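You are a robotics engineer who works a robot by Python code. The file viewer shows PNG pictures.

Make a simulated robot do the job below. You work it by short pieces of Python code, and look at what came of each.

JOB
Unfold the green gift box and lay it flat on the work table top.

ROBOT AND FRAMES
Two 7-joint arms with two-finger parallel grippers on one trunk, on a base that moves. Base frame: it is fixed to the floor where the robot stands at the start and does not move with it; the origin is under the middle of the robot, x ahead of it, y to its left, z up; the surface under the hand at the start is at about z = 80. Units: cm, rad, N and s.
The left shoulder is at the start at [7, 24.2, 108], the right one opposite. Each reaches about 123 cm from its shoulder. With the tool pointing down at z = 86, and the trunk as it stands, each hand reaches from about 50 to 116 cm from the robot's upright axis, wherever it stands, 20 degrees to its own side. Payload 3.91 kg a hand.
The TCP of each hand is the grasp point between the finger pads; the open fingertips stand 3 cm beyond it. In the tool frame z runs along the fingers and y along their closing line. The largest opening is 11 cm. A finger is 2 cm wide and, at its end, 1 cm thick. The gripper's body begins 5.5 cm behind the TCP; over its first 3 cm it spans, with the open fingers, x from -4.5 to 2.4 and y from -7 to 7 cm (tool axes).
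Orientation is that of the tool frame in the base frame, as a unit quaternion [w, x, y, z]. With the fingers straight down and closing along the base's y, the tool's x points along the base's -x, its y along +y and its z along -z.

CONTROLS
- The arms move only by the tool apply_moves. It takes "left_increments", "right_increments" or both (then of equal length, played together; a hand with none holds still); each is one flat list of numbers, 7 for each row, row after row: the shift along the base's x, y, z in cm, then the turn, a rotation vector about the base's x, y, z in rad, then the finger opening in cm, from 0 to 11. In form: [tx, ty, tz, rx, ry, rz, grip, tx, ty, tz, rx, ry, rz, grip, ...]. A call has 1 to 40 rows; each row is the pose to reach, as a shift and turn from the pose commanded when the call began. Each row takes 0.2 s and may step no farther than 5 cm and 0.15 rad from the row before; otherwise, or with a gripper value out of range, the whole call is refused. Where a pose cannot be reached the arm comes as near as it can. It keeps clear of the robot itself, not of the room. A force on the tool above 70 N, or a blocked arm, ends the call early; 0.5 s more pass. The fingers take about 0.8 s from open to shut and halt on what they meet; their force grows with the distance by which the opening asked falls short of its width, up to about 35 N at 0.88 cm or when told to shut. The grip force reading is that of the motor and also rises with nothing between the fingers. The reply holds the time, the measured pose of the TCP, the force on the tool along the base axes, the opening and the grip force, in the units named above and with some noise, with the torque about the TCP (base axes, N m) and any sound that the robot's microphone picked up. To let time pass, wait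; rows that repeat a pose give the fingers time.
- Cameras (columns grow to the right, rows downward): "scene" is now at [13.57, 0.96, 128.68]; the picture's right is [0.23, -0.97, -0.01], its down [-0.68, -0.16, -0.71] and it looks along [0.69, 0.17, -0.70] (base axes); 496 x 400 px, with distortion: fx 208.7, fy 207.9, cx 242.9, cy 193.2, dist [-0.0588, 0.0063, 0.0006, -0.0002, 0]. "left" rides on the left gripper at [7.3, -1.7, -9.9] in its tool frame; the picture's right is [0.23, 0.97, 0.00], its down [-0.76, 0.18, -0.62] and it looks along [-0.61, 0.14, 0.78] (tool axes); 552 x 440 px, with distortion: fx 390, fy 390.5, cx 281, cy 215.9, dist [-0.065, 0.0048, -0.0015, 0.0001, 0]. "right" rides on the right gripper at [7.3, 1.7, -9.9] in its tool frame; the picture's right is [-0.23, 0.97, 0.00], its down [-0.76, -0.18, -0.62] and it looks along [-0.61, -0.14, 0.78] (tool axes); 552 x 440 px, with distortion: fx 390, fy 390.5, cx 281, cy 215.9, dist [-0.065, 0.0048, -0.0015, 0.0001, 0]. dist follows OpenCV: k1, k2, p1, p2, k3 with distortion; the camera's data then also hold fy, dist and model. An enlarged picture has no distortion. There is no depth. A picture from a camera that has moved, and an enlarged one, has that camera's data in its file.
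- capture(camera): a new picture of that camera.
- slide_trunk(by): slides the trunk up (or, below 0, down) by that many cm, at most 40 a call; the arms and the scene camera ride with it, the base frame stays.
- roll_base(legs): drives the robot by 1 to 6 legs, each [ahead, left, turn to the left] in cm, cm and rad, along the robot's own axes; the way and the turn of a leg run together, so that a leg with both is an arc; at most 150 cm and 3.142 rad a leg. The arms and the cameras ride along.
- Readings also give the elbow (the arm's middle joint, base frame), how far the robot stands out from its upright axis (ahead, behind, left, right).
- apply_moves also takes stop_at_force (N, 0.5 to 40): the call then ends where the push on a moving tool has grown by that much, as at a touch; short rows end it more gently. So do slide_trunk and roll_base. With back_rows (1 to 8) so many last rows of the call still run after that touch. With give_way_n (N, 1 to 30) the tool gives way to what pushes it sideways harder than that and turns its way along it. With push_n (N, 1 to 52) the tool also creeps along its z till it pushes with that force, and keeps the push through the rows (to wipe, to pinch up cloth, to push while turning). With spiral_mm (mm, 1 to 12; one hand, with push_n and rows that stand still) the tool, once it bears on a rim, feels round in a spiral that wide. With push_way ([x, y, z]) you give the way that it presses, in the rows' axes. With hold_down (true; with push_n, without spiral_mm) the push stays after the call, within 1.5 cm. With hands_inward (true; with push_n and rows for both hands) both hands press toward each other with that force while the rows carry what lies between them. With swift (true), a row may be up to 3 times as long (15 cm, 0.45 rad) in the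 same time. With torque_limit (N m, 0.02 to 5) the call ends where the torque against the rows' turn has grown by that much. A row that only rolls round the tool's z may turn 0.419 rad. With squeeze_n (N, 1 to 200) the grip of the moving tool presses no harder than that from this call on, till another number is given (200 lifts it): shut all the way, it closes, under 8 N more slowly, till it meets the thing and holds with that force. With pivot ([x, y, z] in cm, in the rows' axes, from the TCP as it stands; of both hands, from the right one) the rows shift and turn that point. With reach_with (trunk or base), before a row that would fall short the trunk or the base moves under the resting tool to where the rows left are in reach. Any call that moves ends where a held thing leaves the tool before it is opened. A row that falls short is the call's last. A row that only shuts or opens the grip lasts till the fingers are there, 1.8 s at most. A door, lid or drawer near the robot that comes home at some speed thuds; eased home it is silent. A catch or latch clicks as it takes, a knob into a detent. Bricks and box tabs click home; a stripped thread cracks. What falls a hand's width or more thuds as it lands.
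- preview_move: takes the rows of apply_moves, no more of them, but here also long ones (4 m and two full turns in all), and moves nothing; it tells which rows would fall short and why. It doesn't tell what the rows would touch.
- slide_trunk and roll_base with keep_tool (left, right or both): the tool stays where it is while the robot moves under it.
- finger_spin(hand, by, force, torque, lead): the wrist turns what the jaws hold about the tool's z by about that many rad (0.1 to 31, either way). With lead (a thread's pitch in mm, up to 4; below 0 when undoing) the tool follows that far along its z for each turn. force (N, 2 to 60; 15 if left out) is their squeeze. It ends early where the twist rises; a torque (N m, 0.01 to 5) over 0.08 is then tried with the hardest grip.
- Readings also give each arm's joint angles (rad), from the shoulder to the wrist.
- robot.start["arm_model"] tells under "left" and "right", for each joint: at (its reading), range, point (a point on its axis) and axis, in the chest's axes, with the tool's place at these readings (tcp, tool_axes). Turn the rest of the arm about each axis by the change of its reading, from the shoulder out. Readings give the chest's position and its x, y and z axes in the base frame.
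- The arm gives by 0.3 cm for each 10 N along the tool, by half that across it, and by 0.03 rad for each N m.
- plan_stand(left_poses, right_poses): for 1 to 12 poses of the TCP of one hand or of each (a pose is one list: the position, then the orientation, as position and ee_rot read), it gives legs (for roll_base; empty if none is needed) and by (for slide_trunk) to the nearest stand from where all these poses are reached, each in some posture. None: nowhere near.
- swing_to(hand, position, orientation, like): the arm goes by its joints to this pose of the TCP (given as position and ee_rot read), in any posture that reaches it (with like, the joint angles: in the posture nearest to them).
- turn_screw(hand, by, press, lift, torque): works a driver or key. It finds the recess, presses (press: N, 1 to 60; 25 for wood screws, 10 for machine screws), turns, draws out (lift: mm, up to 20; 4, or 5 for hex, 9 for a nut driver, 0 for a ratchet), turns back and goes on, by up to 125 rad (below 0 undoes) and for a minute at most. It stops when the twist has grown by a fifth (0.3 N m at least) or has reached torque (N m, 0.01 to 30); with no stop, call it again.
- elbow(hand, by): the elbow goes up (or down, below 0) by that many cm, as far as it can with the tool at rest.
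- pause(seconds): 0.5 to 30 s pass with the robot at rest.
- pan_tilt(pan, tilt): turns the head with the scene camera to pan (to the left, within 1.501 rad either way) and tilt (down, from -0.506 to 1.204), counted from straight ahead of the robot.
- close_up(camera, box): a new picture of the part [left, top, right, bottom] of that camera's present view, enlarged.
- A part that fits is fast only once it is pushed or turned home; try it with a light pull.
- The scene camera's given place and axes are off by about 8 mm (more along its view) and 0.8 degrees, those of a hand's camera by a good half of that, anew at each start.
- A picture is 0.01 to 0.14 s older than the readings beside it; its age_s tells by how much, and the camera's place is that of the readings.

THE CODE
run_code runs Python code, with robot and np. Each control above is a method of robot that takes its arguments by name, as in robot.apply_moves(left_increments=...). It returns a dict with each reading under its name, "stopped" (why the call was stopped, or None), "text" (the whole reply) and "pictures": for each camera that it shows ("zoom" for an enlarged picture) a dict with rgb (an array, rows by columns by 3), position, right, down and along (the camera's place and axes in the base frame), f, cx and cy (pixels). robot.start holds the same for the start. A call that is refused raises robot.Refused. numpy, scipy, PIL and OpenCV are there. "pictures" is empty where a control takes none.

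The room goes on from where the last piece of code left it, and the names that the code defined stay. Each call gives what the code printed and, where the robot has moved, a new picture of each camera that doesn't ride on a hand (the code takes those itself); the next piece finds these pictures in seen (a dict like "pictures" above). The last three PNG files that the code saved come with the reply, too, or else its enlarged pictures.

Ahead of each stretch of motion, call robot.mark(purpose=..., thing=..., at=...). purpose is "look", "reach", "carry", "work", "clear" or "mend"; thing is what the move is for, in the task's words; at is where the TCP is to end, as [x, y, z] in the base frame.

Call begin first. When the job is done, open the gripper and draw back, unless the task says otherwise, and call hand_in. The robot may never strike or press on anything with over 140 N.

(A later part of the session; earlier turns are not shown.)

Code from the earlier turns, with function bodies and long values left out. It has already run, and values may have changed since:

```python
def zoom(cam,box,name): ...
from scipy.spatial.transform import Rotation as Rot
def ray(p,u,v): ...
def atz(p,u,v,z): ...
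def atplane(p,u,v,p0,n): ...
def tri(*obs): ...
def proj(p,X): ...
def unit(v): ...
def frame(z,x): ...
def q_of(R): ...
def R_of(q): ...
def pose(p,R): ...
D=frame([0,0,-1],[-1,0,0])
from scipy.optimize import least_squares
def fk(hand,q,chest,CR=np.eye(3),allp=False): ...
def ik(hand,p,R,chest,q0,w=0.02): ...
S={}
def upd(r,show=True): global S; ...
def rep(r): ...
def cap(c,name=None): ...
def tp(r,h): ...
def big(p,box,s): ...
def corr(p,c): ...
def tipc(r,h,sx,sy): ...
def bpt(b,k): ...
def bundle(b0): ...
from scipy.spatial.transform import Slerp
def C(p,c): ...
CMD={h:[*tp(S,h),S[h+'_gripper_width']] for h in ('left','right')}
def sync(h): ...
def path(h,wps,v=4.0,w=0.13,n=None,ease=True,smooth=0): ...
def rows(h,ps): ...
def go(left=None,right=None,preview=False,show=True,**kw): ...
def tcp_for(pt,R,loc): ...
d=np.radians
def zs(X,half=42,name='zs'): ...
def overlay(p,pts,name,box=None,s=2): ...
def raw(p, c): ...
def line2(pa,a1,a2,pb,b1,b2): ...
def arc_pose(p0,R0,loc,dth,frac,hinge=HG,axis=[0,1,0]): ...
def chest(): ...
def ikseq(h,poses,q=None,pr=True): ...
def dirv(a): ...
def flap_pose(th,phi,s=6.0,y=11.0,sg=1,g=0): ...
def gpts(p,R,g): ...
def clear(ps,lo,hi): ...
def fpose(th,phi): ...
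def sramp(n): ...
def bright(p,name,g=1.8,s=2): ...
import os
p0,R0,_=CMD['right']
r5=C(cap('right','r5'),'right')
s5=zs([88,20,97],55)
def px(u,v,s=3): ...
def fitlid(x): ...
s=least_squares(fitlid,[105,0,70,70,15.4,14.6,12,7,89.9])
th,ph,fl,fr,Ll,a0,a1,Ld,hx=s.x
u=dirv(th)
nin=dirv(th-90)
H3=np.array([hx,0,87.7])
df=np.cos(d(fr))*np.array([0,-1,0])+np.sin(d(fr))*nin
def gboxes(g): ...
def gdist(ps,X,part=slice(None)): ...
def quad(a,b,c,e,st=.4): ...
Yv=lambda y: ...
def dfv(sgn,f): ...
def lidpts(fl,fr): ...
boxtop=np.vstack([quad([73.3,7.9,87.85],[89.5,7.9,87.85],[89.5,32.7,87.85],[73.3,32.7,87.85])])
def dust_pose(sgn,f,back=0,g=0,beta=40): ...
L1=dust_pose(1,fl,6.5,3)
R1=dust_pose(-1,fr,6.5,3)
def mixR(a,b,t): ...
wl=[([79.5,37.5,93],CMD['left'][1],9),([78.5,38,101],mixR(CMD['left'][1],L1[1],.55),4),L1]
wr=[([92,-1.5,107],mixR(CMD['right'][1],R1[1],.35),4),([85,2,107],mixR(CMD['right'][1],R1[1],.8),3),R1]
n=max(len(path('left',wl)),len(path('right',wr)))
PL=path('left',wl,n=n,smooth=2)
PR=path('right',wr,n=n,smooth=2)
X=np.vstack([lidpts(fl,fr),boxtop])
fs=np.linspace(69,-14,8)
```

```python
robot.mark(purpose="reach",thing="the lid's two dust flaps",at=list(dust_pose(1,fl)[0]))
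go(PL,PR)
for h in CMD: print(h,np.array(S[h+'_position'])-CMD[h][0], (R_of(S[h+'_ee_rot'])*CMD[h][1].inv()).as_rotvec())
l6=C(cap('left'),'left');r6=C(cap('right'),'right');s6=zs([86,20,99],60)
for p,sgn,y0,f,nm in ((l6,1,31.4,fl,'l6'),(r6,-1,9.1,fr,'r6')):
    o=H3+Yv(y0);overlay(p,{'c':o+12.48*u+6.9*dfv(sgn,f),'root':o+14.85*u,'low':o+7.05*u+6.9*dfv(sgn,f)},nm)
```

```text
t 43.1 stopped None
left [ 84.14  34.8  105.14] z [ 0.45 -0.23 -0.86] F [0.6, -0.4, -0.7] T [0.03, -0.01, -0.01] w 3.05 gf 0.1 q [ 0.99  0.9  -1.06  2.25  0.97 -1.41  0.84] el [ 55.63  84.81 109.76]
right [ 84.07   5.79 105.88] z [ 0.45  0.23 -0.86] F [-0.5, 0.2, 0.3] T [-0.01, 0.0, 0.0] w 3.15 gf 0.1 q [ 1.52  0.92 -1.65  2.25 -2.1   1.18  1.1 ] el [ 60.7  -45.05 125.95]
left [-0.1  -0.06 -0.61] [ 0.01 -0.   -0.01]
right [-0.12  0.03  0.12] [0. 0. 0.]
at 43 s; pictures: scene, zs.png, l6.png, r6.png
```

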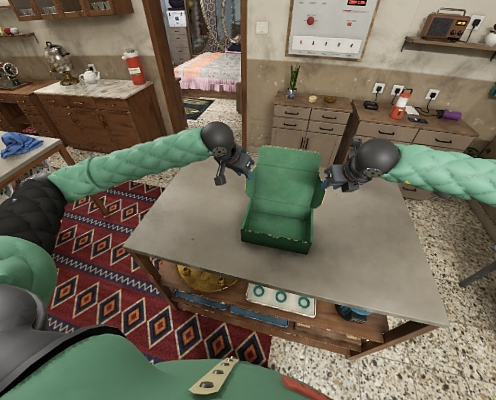

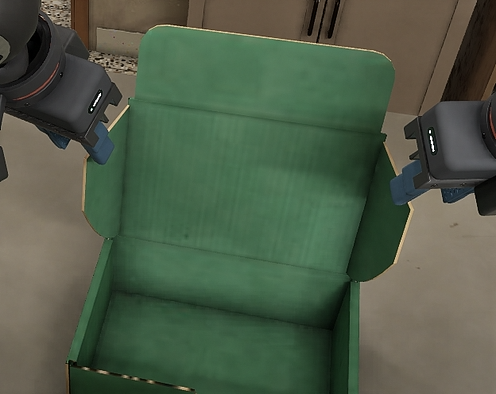

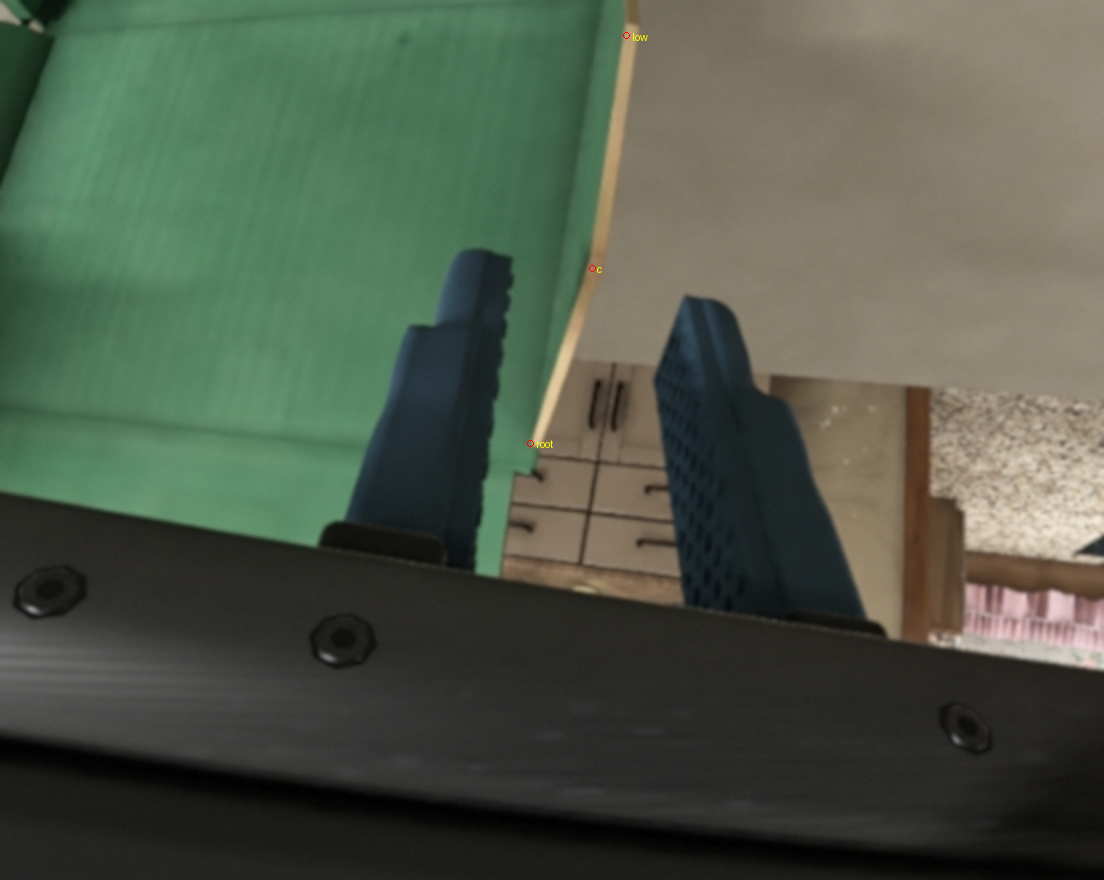

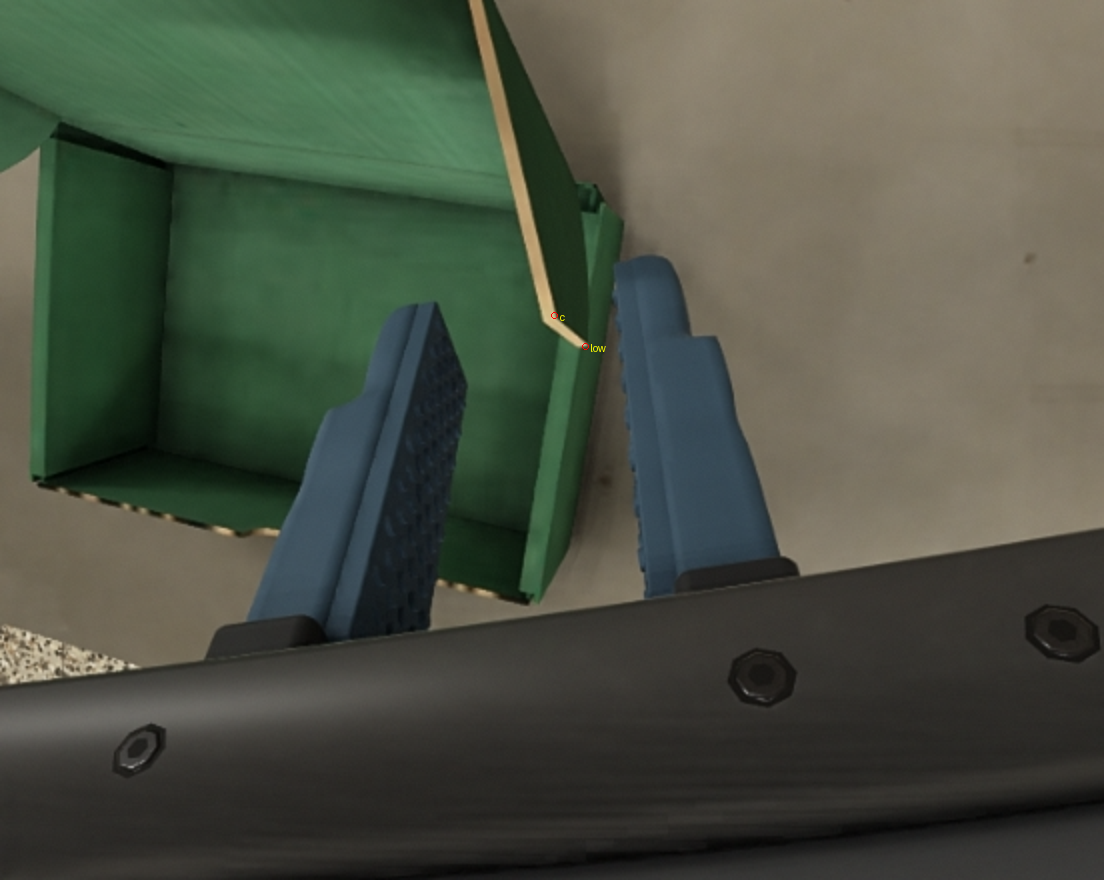

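```python
zq=C(zoom('right',[0,50,150,250],'t'),'right');bright(zq,'b1',1.7);os.remove('t.png')
sync('left')
L2=dust_pose(1,fl,0,2.5);R2=dust_pose(-1,fr,0,2.5)
for P_ in (L2,R2): P_[0]=P_[0]
go(path('left',[L2],n=4)+[[L2[0],L2[1],0]],path('right',[R2],n=4)+[[R2[0],R2[1],0]],squeeze_n=10)
robot.mark(purpose="work",thing="unfold the lid's two dust flaps",at=list(dust_pose(1,-17)[0]))
us=sramp(14)
PL=[dust_pose(1,fl+(-17-fl)*t) for t in us];PR=[dust_pose(-1,fr+(-17-fr)*t) for t in us]
go(PL,PR)
s7=zs([86,20,99],60);l7=C(cap('left'),'left');r7=C(cap('right','r7'),'right')
```

```text
t 46.8 stopped None
left [ 87.16  33.54 100.09] z [ 0.46 -0.23 -0.86] F [-1.3, 2.6, 1.7] T [0.44, 0.11, 0.05] w 0.22 gf 30.3 q [ 0.95  0.85 -1.1   2.16  0.89 -1.35  0.83] el [ 56.22  82.91 107.48]
right [ 87.09   7.17 100.08] z [ 0.46  0.23 -0.86] F [0.5, -2.8, 2.1] T [0.01, -0.21, -0.13] w 0.25 gf 11.8 q [ 1.46  0.87 -1.69  2.16 -2.19  1.12  1.1 ] el [ 62.33 -42.95 123.58]
t 50.0 stopped None
left [93.78 36.54 98.97] z [-0.33 -0.61 -0.72] F [0.0, 4.1, -0.8] T [-0.05, 0.05, -0.03] w 0.28 gf 9.5 q [ 1.    0.76 -1.03  1.62  1.93 -1.5  -1.07] el [ 60.49  79.64 107.  ]
right [93.62  3.89 99.15] z [-0.33  0.62 -0.72] F [0.5, -5.3, 5.6] T [0.07, 0.04, 0.05] w 0.25 gf 12.4 q [ 1.35  0.81 -1.54  1.63 -0.97  1.25 -1.15] el [ 63.89 -40.7  119.5 ]
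at 50 s; pictures: scene, b1.png, zs.png, r7.png
```

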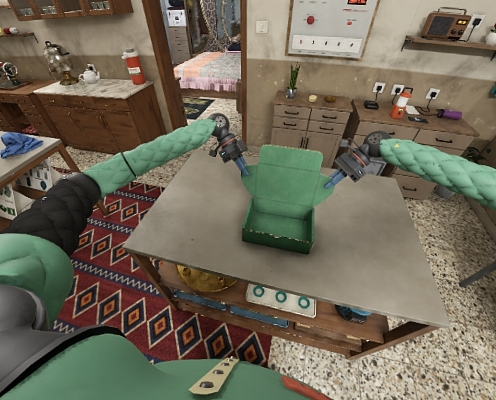

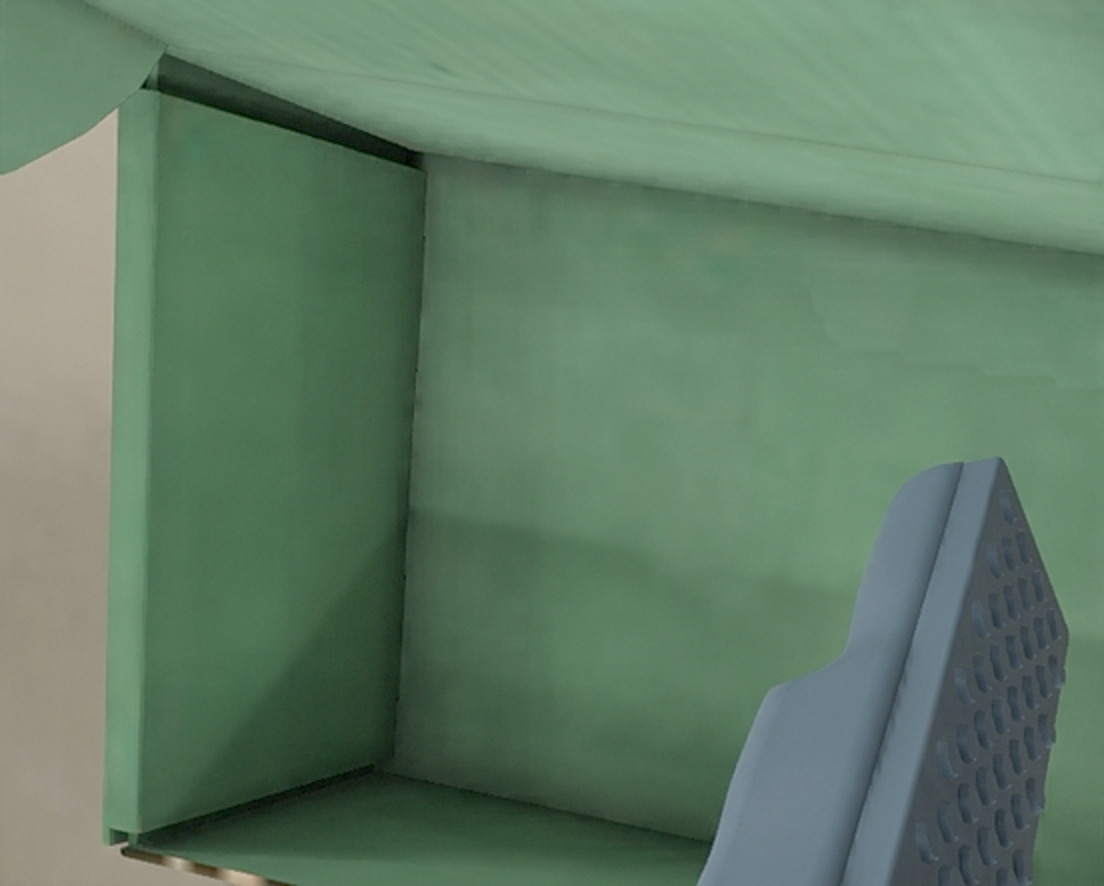

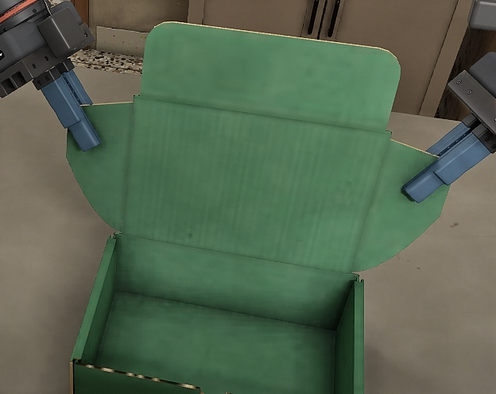

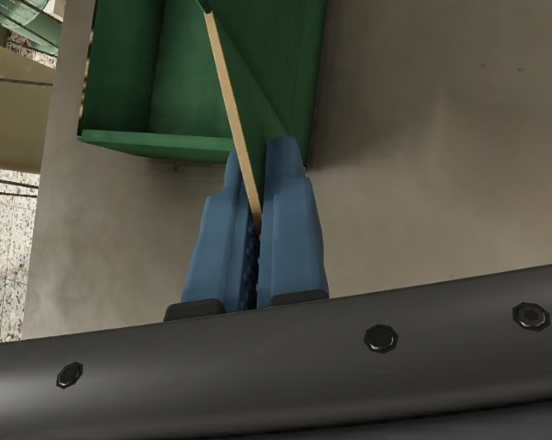

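```python
La=dust_pose(1,-15,0,3);Ra=dust_pose(-1,-15,0,3)
Lb=dust_pose(1,-10,8,3);Rb=dust_pose(-1,-10,8,3)
Lc=[np.array([81.3,32.25,92.5]),D,3];Rc=[np.array([81.2,8.3,92.5]),D,3]
wl=[Lb,([86,39,106],mixR(Lb[1],D,.45),3),([81.3,34,99],mixR(Lb[1],D,.9),3),Lc]
wr=[Rb,([86,1.5,106],mixR(Rb[1],D,.45),3),([81.3,6.5,99],mixR(Rb[1],D,.9),3),Rc]
n=max(len(path('left',wl)),len(path('right',wr)))
PL=[[CMD['left'][0],CMD['left'][1],3]]+path('left',wl,n=n,smooth=1);PR=[[CMD['right'][0],CMD['right'][1],3]]+path('right',wr,n=n,smooth=1)
for P_ in (PL,PR):
    for p in P_: p[2]=3
X=np.vstack([lidpts(-3,-3),boxtop])
print(gdist(PL,X));print(gdist(PR,X))
r=go(PL,PR,preview=True)
if min(gdist(PL,X)[4:]+gdist(PR,X)[4:])>0.8 and 'every row' in r['text']:
    robot.mark(purpose="reach",thing="the box's two double side walls",at=list(Lc[0]))
    go(PL,PR)
    s8=zs([84,20,94],60);l8=C(cap('left','l8'),'left');r8=C(cap('right','r8'),'right')
```

```text
[-0.2, 0.1, 0.4, 2.4, 3.2, 2.7, 2.5, 2.7, 3.3, 4.0, 4.6, 5.0, 5.6, 6.2, 6.9, 7.5, 7.1, 5.7, 3.3, 1.7]
[-0.2, 0.1, 0.4, 2.0, 3.1, 2.6, 2.3, 2.6, 3.4, 4.5, 5.0, 4.5, 3.8, 4.1, 5.0, 5.8, 5.9, 5.4, 3.1, 1.7]
20 rows every row is in reach
t 55.3 stopped None
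left [81.35 32.25 92.53] z [ 0. -0. -1.] F [-1.7, 0.8, 0.0] T [0.06, -0.06, 0.0] w 2.96 gf 0.1 q [ 1.09  0.77 -1.34  2.05  1.22 -1.61  1.23] el [ 61.44  79.35 109.6 ]
right [81.15  8.24 92.57] z [ 0. -0. -1.] F [-0.1, 0.1, -0.6] T [0.0, -0.02, -0.01] w 2.98 gf 0.0 q [ 1.44  0.73 -1.75  2.05 -1.79  1.39 -1.79] el [ 67.27 -37.68 121.68]
at 55 s; pictures: scene, zs.png, l8.png, r8.png
```

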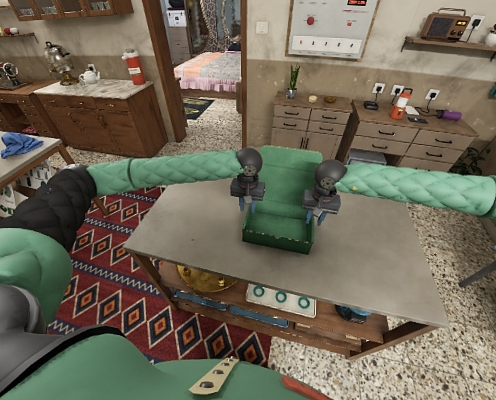

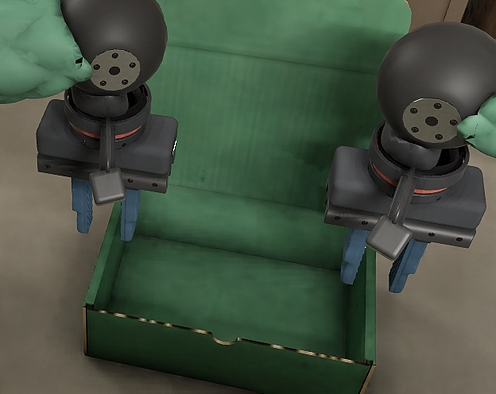

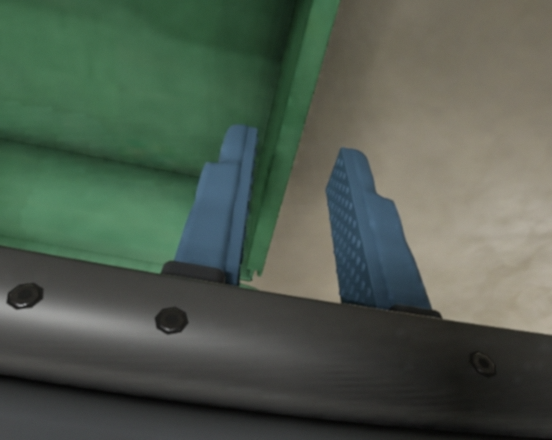

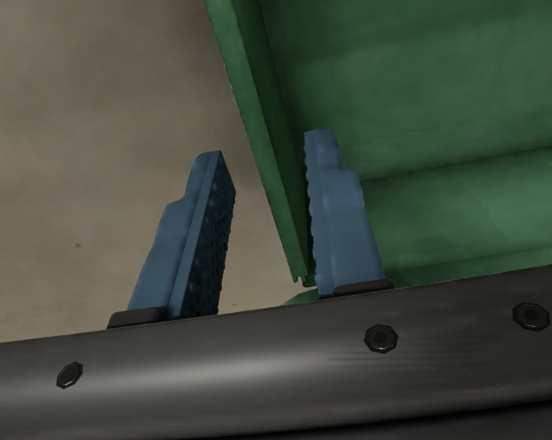

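```python
zl8=C(zoom('left',[190,0,400,300],'t'),'left');bright(zl8,'b1',1.5)
zr8=C(zoom('right',[170,0,380,300],'t'),'right');bright(zr8,'b2',1.5);os.remove('t.png')
for uv in [(340,0),(262,274),(313,0),(249,270)]: print('L',atz(l8,*uv,87.85))
for uv in [(204,0),(295,282),(232,0),(307,276)]: print('R',atz(r8,*uv,87.85))
for uv in [(83,305),(376,365)]: print(atz(s8,*uv,87.85))
```

```text
L [75.92 32.3  87.85]
L [89.45 32.42 87.85]
L [76.13 31.43 87.85]
L [89.32 31.68 87.85]
R [75.72  7.52 87.85]
R [89.65  7.65 87.85]
R [75.94  8.4  87.85]
R [89.32  8.37 87.85]
[73.67 32.57 87.85]
[73.61  7.53 87.85]
at 55 s; pictures: b1.png, b2.png
```

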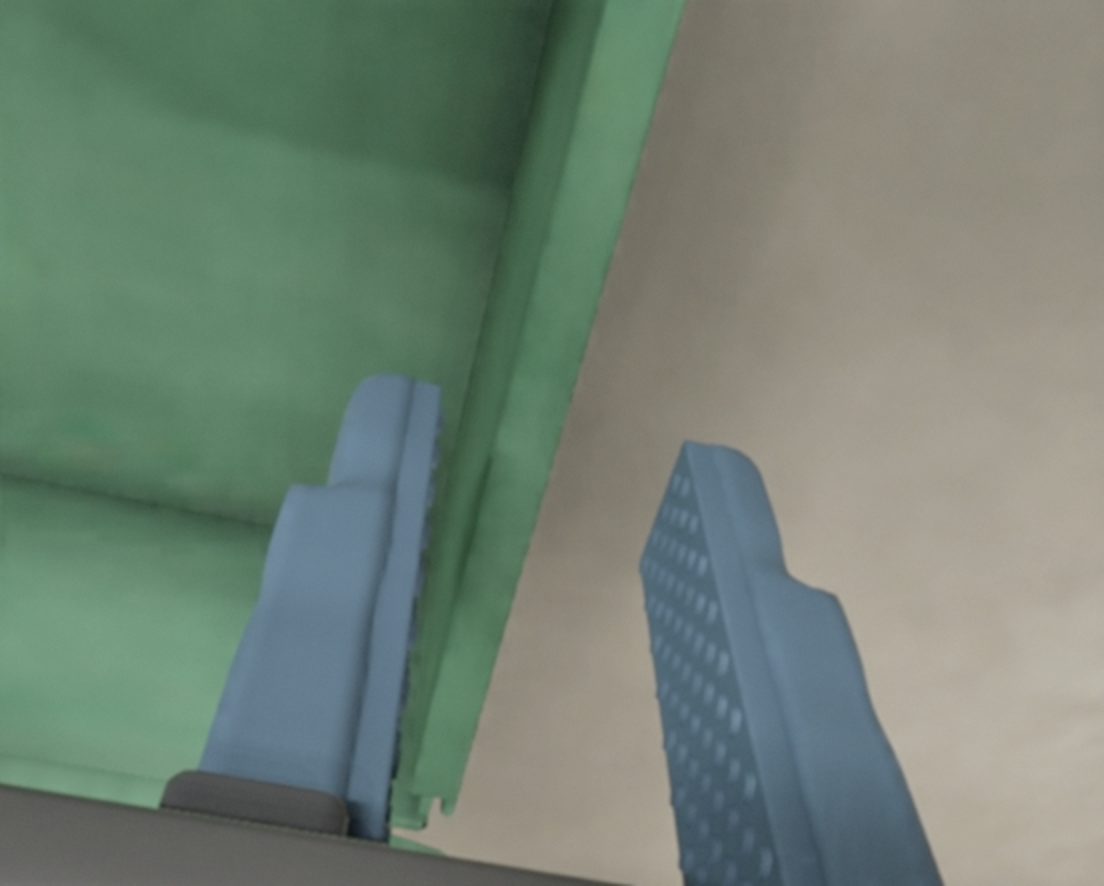

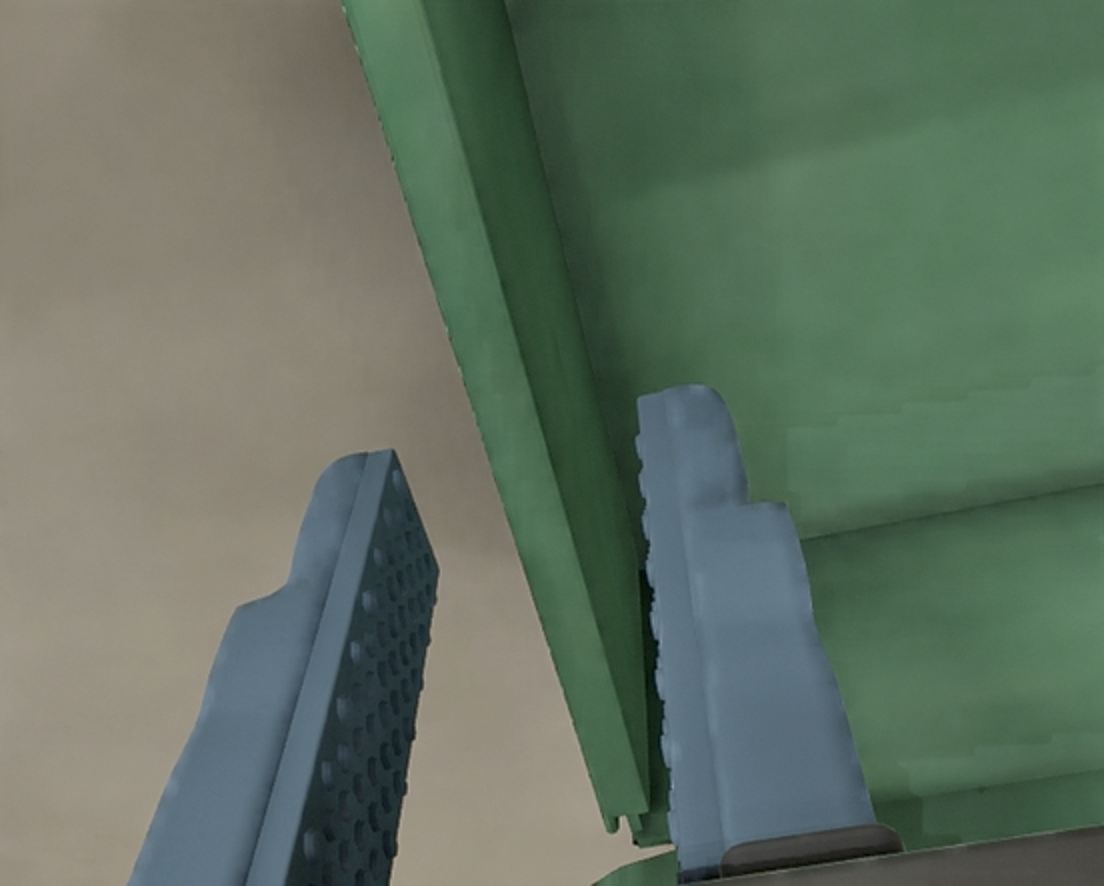

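```python
WY={1:31.95,-1:8.0};WX=81.6;HN={1:'left',-1:'right'}
def wall_pose(sgn,al,out=0,up=0,g=0):
    R=Rot.from_rotvec([-sgn*d(al),0,0])*D
    M=np.array([WX,WY[sgn]+sgn*out,87.35+up])
    return [M-R.apply([0,0,2.5-0.6*np.sin(d(al))]),R,g]
print(wall_pose(1,25)[0],wall_pose(1,25)[1].as_matrix()[:,2])
PP={s_:path(HN[s_],[wall_pose(s_,0,g=2.2)],n=3)+[wall_pose(s_,0)] for s_ in (1,-1)}
go(PP[1],PP[-1],squeeze_n=25)
robot.mark(purpose="work",thing="roll the side walls' tops outward to free the tabs",at=list(wall_pose(1,25)[0]))
PP={s_:[wall_pose(s_,25*t) for t in sramp(7)] for s_ in (1,-1)}
go(PP[1],PP[-1])
def look(tag=''):
    global sA,lA,rA
    sA=zs([83,20,90],55);lA=C(cap('left'),'left');rA=C(cap('right'),'right')
    bright(lA,'lA',1.4);bright(rA,'rA',1.4);bright(sA,'zs',1.2)
look()
```

```text
[81.6  32.9  89.39] [ 0.   -0.42 -0.91]
t 58.0 stopped None
left [81.6  31.92 89.79] z [-0.01 -0.   -1.  ] F [0.0, 1.9, -0.1] T [0.04, -0.01, -0.03] w 0.88 gf 23.5 q [ 1.06  0.75 -1.36  2.02  1.19 -1.59  1.22] el [ 61.44  78.76 108.2 ]
right [81.65  7.87 89.74] z [ 0.   -0.01 -1.  ] F [-0.8, -1.6, 1.1] T [0.01, -0.02, 0.08] w 0.88 gf 20.0 q [ 1.41  0.73 -1.76  2.02 -1.83  1.37 -1.8 ] el [ 66.98 -37.35 120.57]
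t 59.8 stopped None
left [81.54 33.07 89.71] z [ 0.   -0.41 -0.91] F [-2.0, 6.5, 7.9] T [0.41, 0.05, 0.0] w 1.2 gf 21.0 q [ 0.92  0.89 -1.22  2.03  1.37 -1.22  1.03] el [ 54.82  83.95 106.71]
right [81.54  6.77 89.88] z [ 0.    0.41 -0.91] F [0.8, -6.2, 7.5] T [-0.42, 0.12, 0.04] w 1.21 gf 23.2 q [ 1.28  0.89 -1.65  2.04 -1.7   1.01 -2.02] el [ 60.24 -43.84 117.33]
at 60 s; pictures: scene, lA.png, rA.png, zs.png
```

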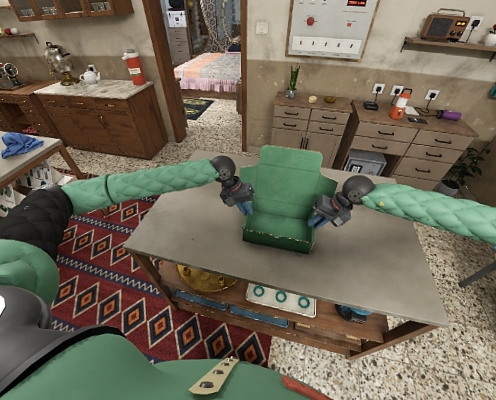

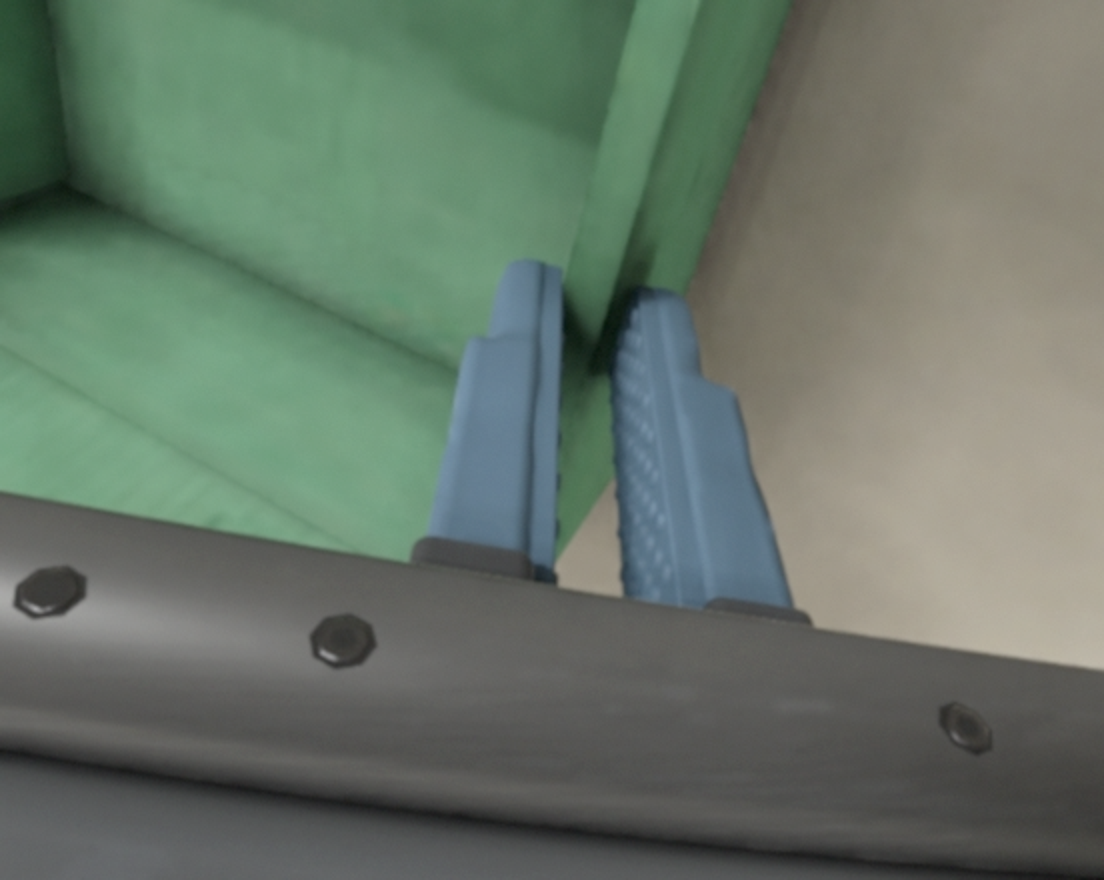

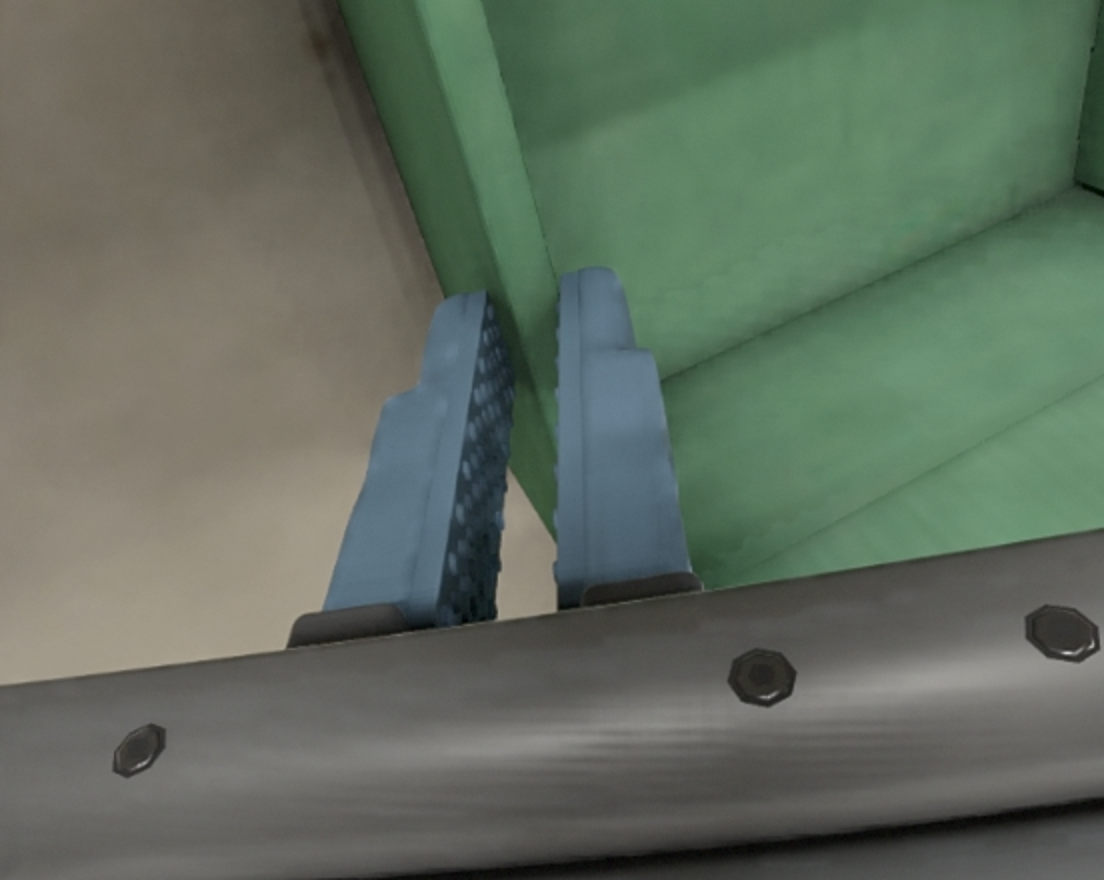

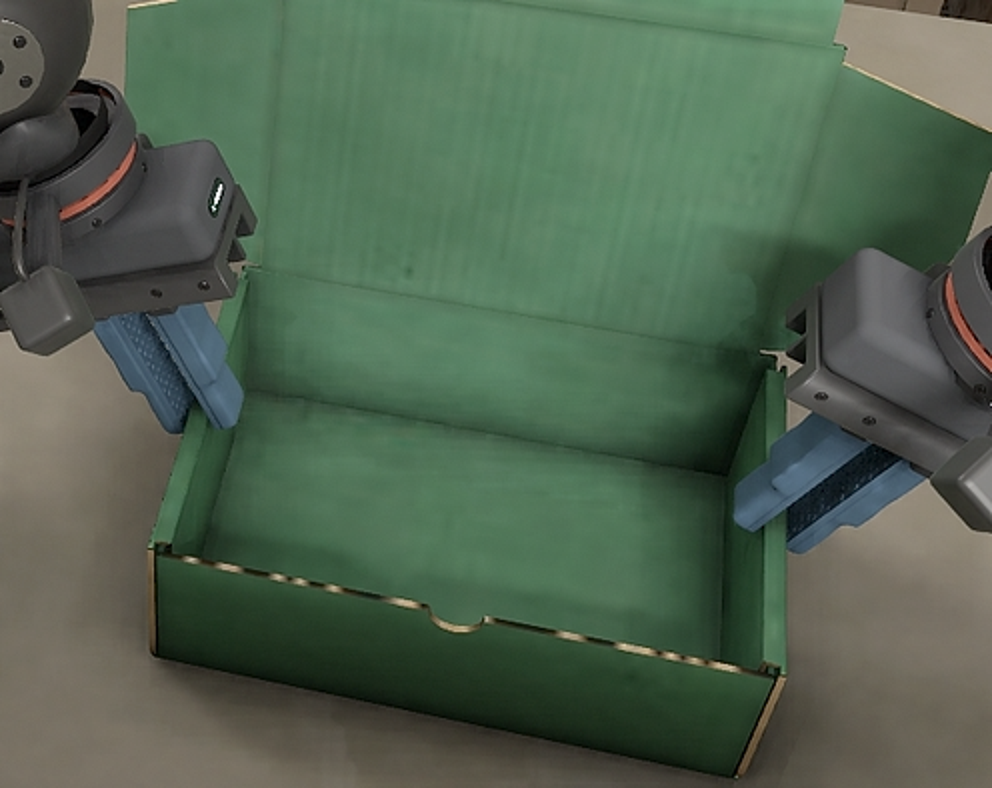

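```python
robot.mark(purpose="work",thing="draw the side walls outward to free the tabs",at=list(wall_pose(1,25,2,0.4)[0]))
outs=[.2,.4,.6,.8,1.0,1.25,1.5,1.75,2.0]
PP={s_:[wall_pose(s_,25,o,min(.4,o*.7)) for o in outs] for s_ in (1,-1)}
go(PP[1],PP[-1],stop_at_force=22)
print(S['text'])
look()
```

```text
t 61.6 stopped stopped in row 7 (left hand): the force on the tool changed by as much as was asked; the commanded pose now lies on the row's line, as far along as the tool got
left [81.53 33.2  89.69] z [-0.01 -0.43 -0.9 ] F [-0.1, -0.3, -0.9] T [0.12, 0.03, 0.05] w 1.2 gf 21.5 q [ 0.92  0.89 -1.21  2.04  1.38 -1.21  1.02] el [ 54.34  84.37 106.65]
right [81.48  6.73 89.91] z [ 0.    0.42 -0.91] F [0.9, 0.5, -0.6] T [-0.14, -0.06, 0.03] w 1.22 gf 21.4 q [ 1.27  0.9  -1.64  2.04 -1.69  1.   -2.03] el [ 59.99 -44.28 117.12]
t: 61.6
left_position: [81.53, 33.2, 89.69]
left_ee_rot: [-0.004, -0.001, 0.975, -0.22]
left_force: [-0.1, -0.3, -0.9]
left_torque: [0.12, 0.03, 0.05]
left_gripper_width: 1.2
left_finger_force: 21.5
left_joint angles: [0.916, 0.892, -1.208, 2.035, 1.381, -1.211, 1.021]
left_elbow: [54.34, 84.37, 106.65]
right_position: [81.48, 6.73, 89.91]
right_ee_rot: [0.0, 0.0, 0.976, 0.216]
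right_force: [0.9, 0.5, -0.6]
right_torque: [-0.14, -0.06, 0.03]
right_gripper_width: 1.22
right_finger_force: 21.4
right_joint angles: [1.274, 0.899, -1.637, 2.044, -1.688, 1.004, -2.03]
right_elbow: [59.99, -44.28, 117.12]
left joints allow a turn about the tool's z of: [4.014, -1.92]
right joints allow a turn about the tool's z of: [5.061, -0.873]
trunk travel left (down, up): [-72.5, 21.5]
robot x, y, heading: [17.73, 19.77, 0.003]
stands out: [70.4, 27.0, 72.1, 73.4]
chest position: [17.57, 18.74, 128.09]
chest axes: [[1.0, 0.0032, 0.0008], [-0.0032, 0.9999, 0.0096], [-0.0008, -0.0096, 1.0]]
head pan, tilt: [0.234, 0.78]
stopped in row 7 (left hand): the force on the tool changed by as much as was asked; the commanded pose now lies on the row's line, as far along as the tool got
at 62 s; pictures: scene, lA.png, rA.png, zs.png
```

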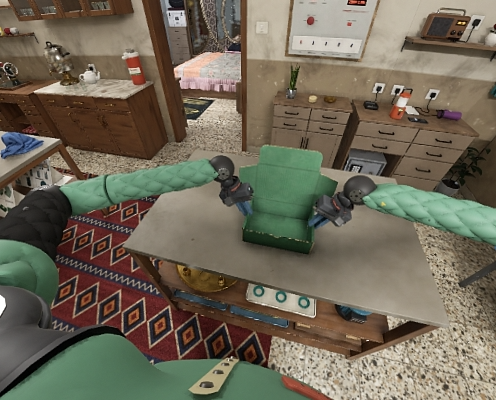

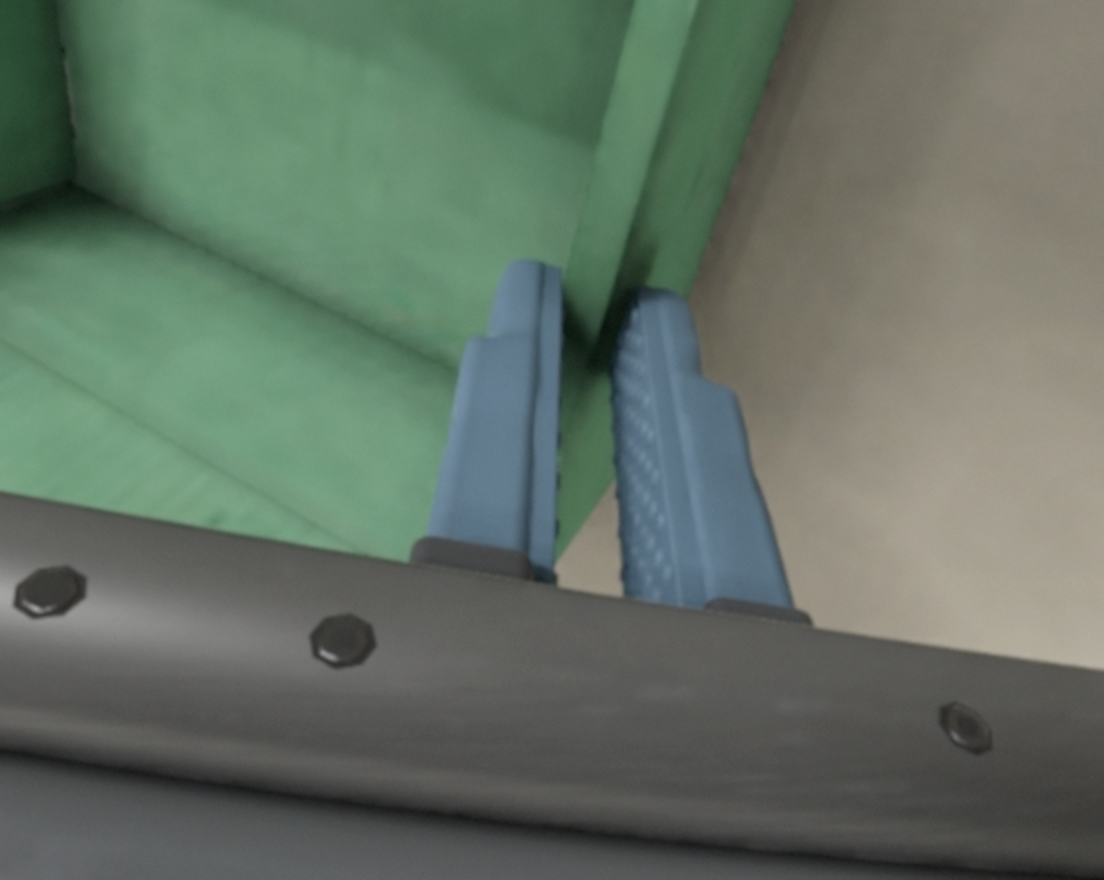

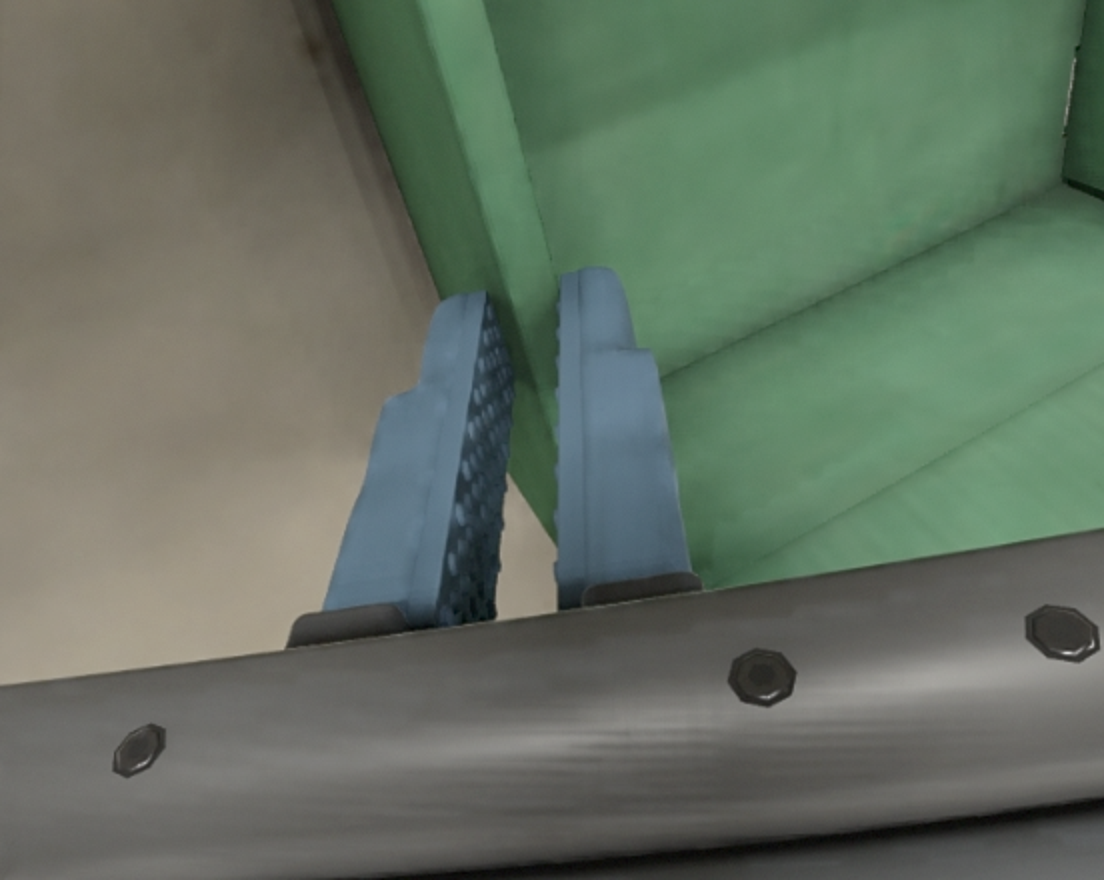

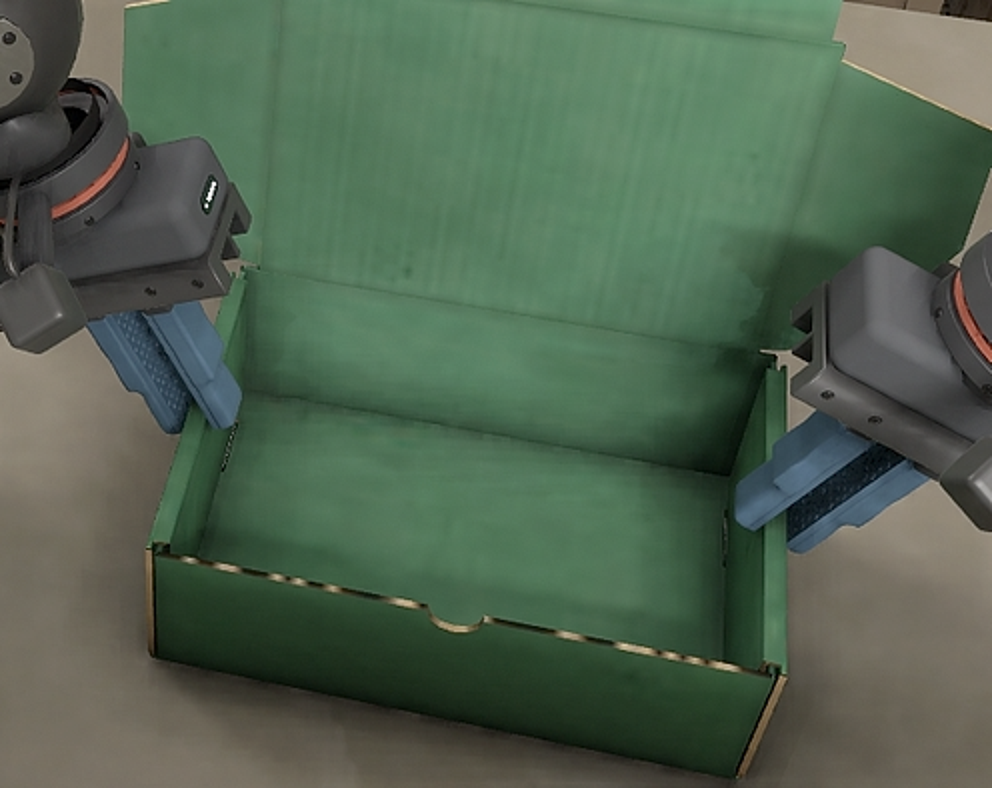

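```python
q1=C(zoom('right',[470,10,552,110],'t'),'right');bright(q1,'b1',1.8)
q2=C(zoom('left',[0,10,82,110],'t'),'left');bright(q2,'b2',1.8)
q3=C(zoom('scene',[236,180,319,247],'t'),'scene');bright(q3,'b3',1.5,3);os.remove('t.png')
```

```text
at 62 s; pictures: b1.png, b2.png, b3.png
```

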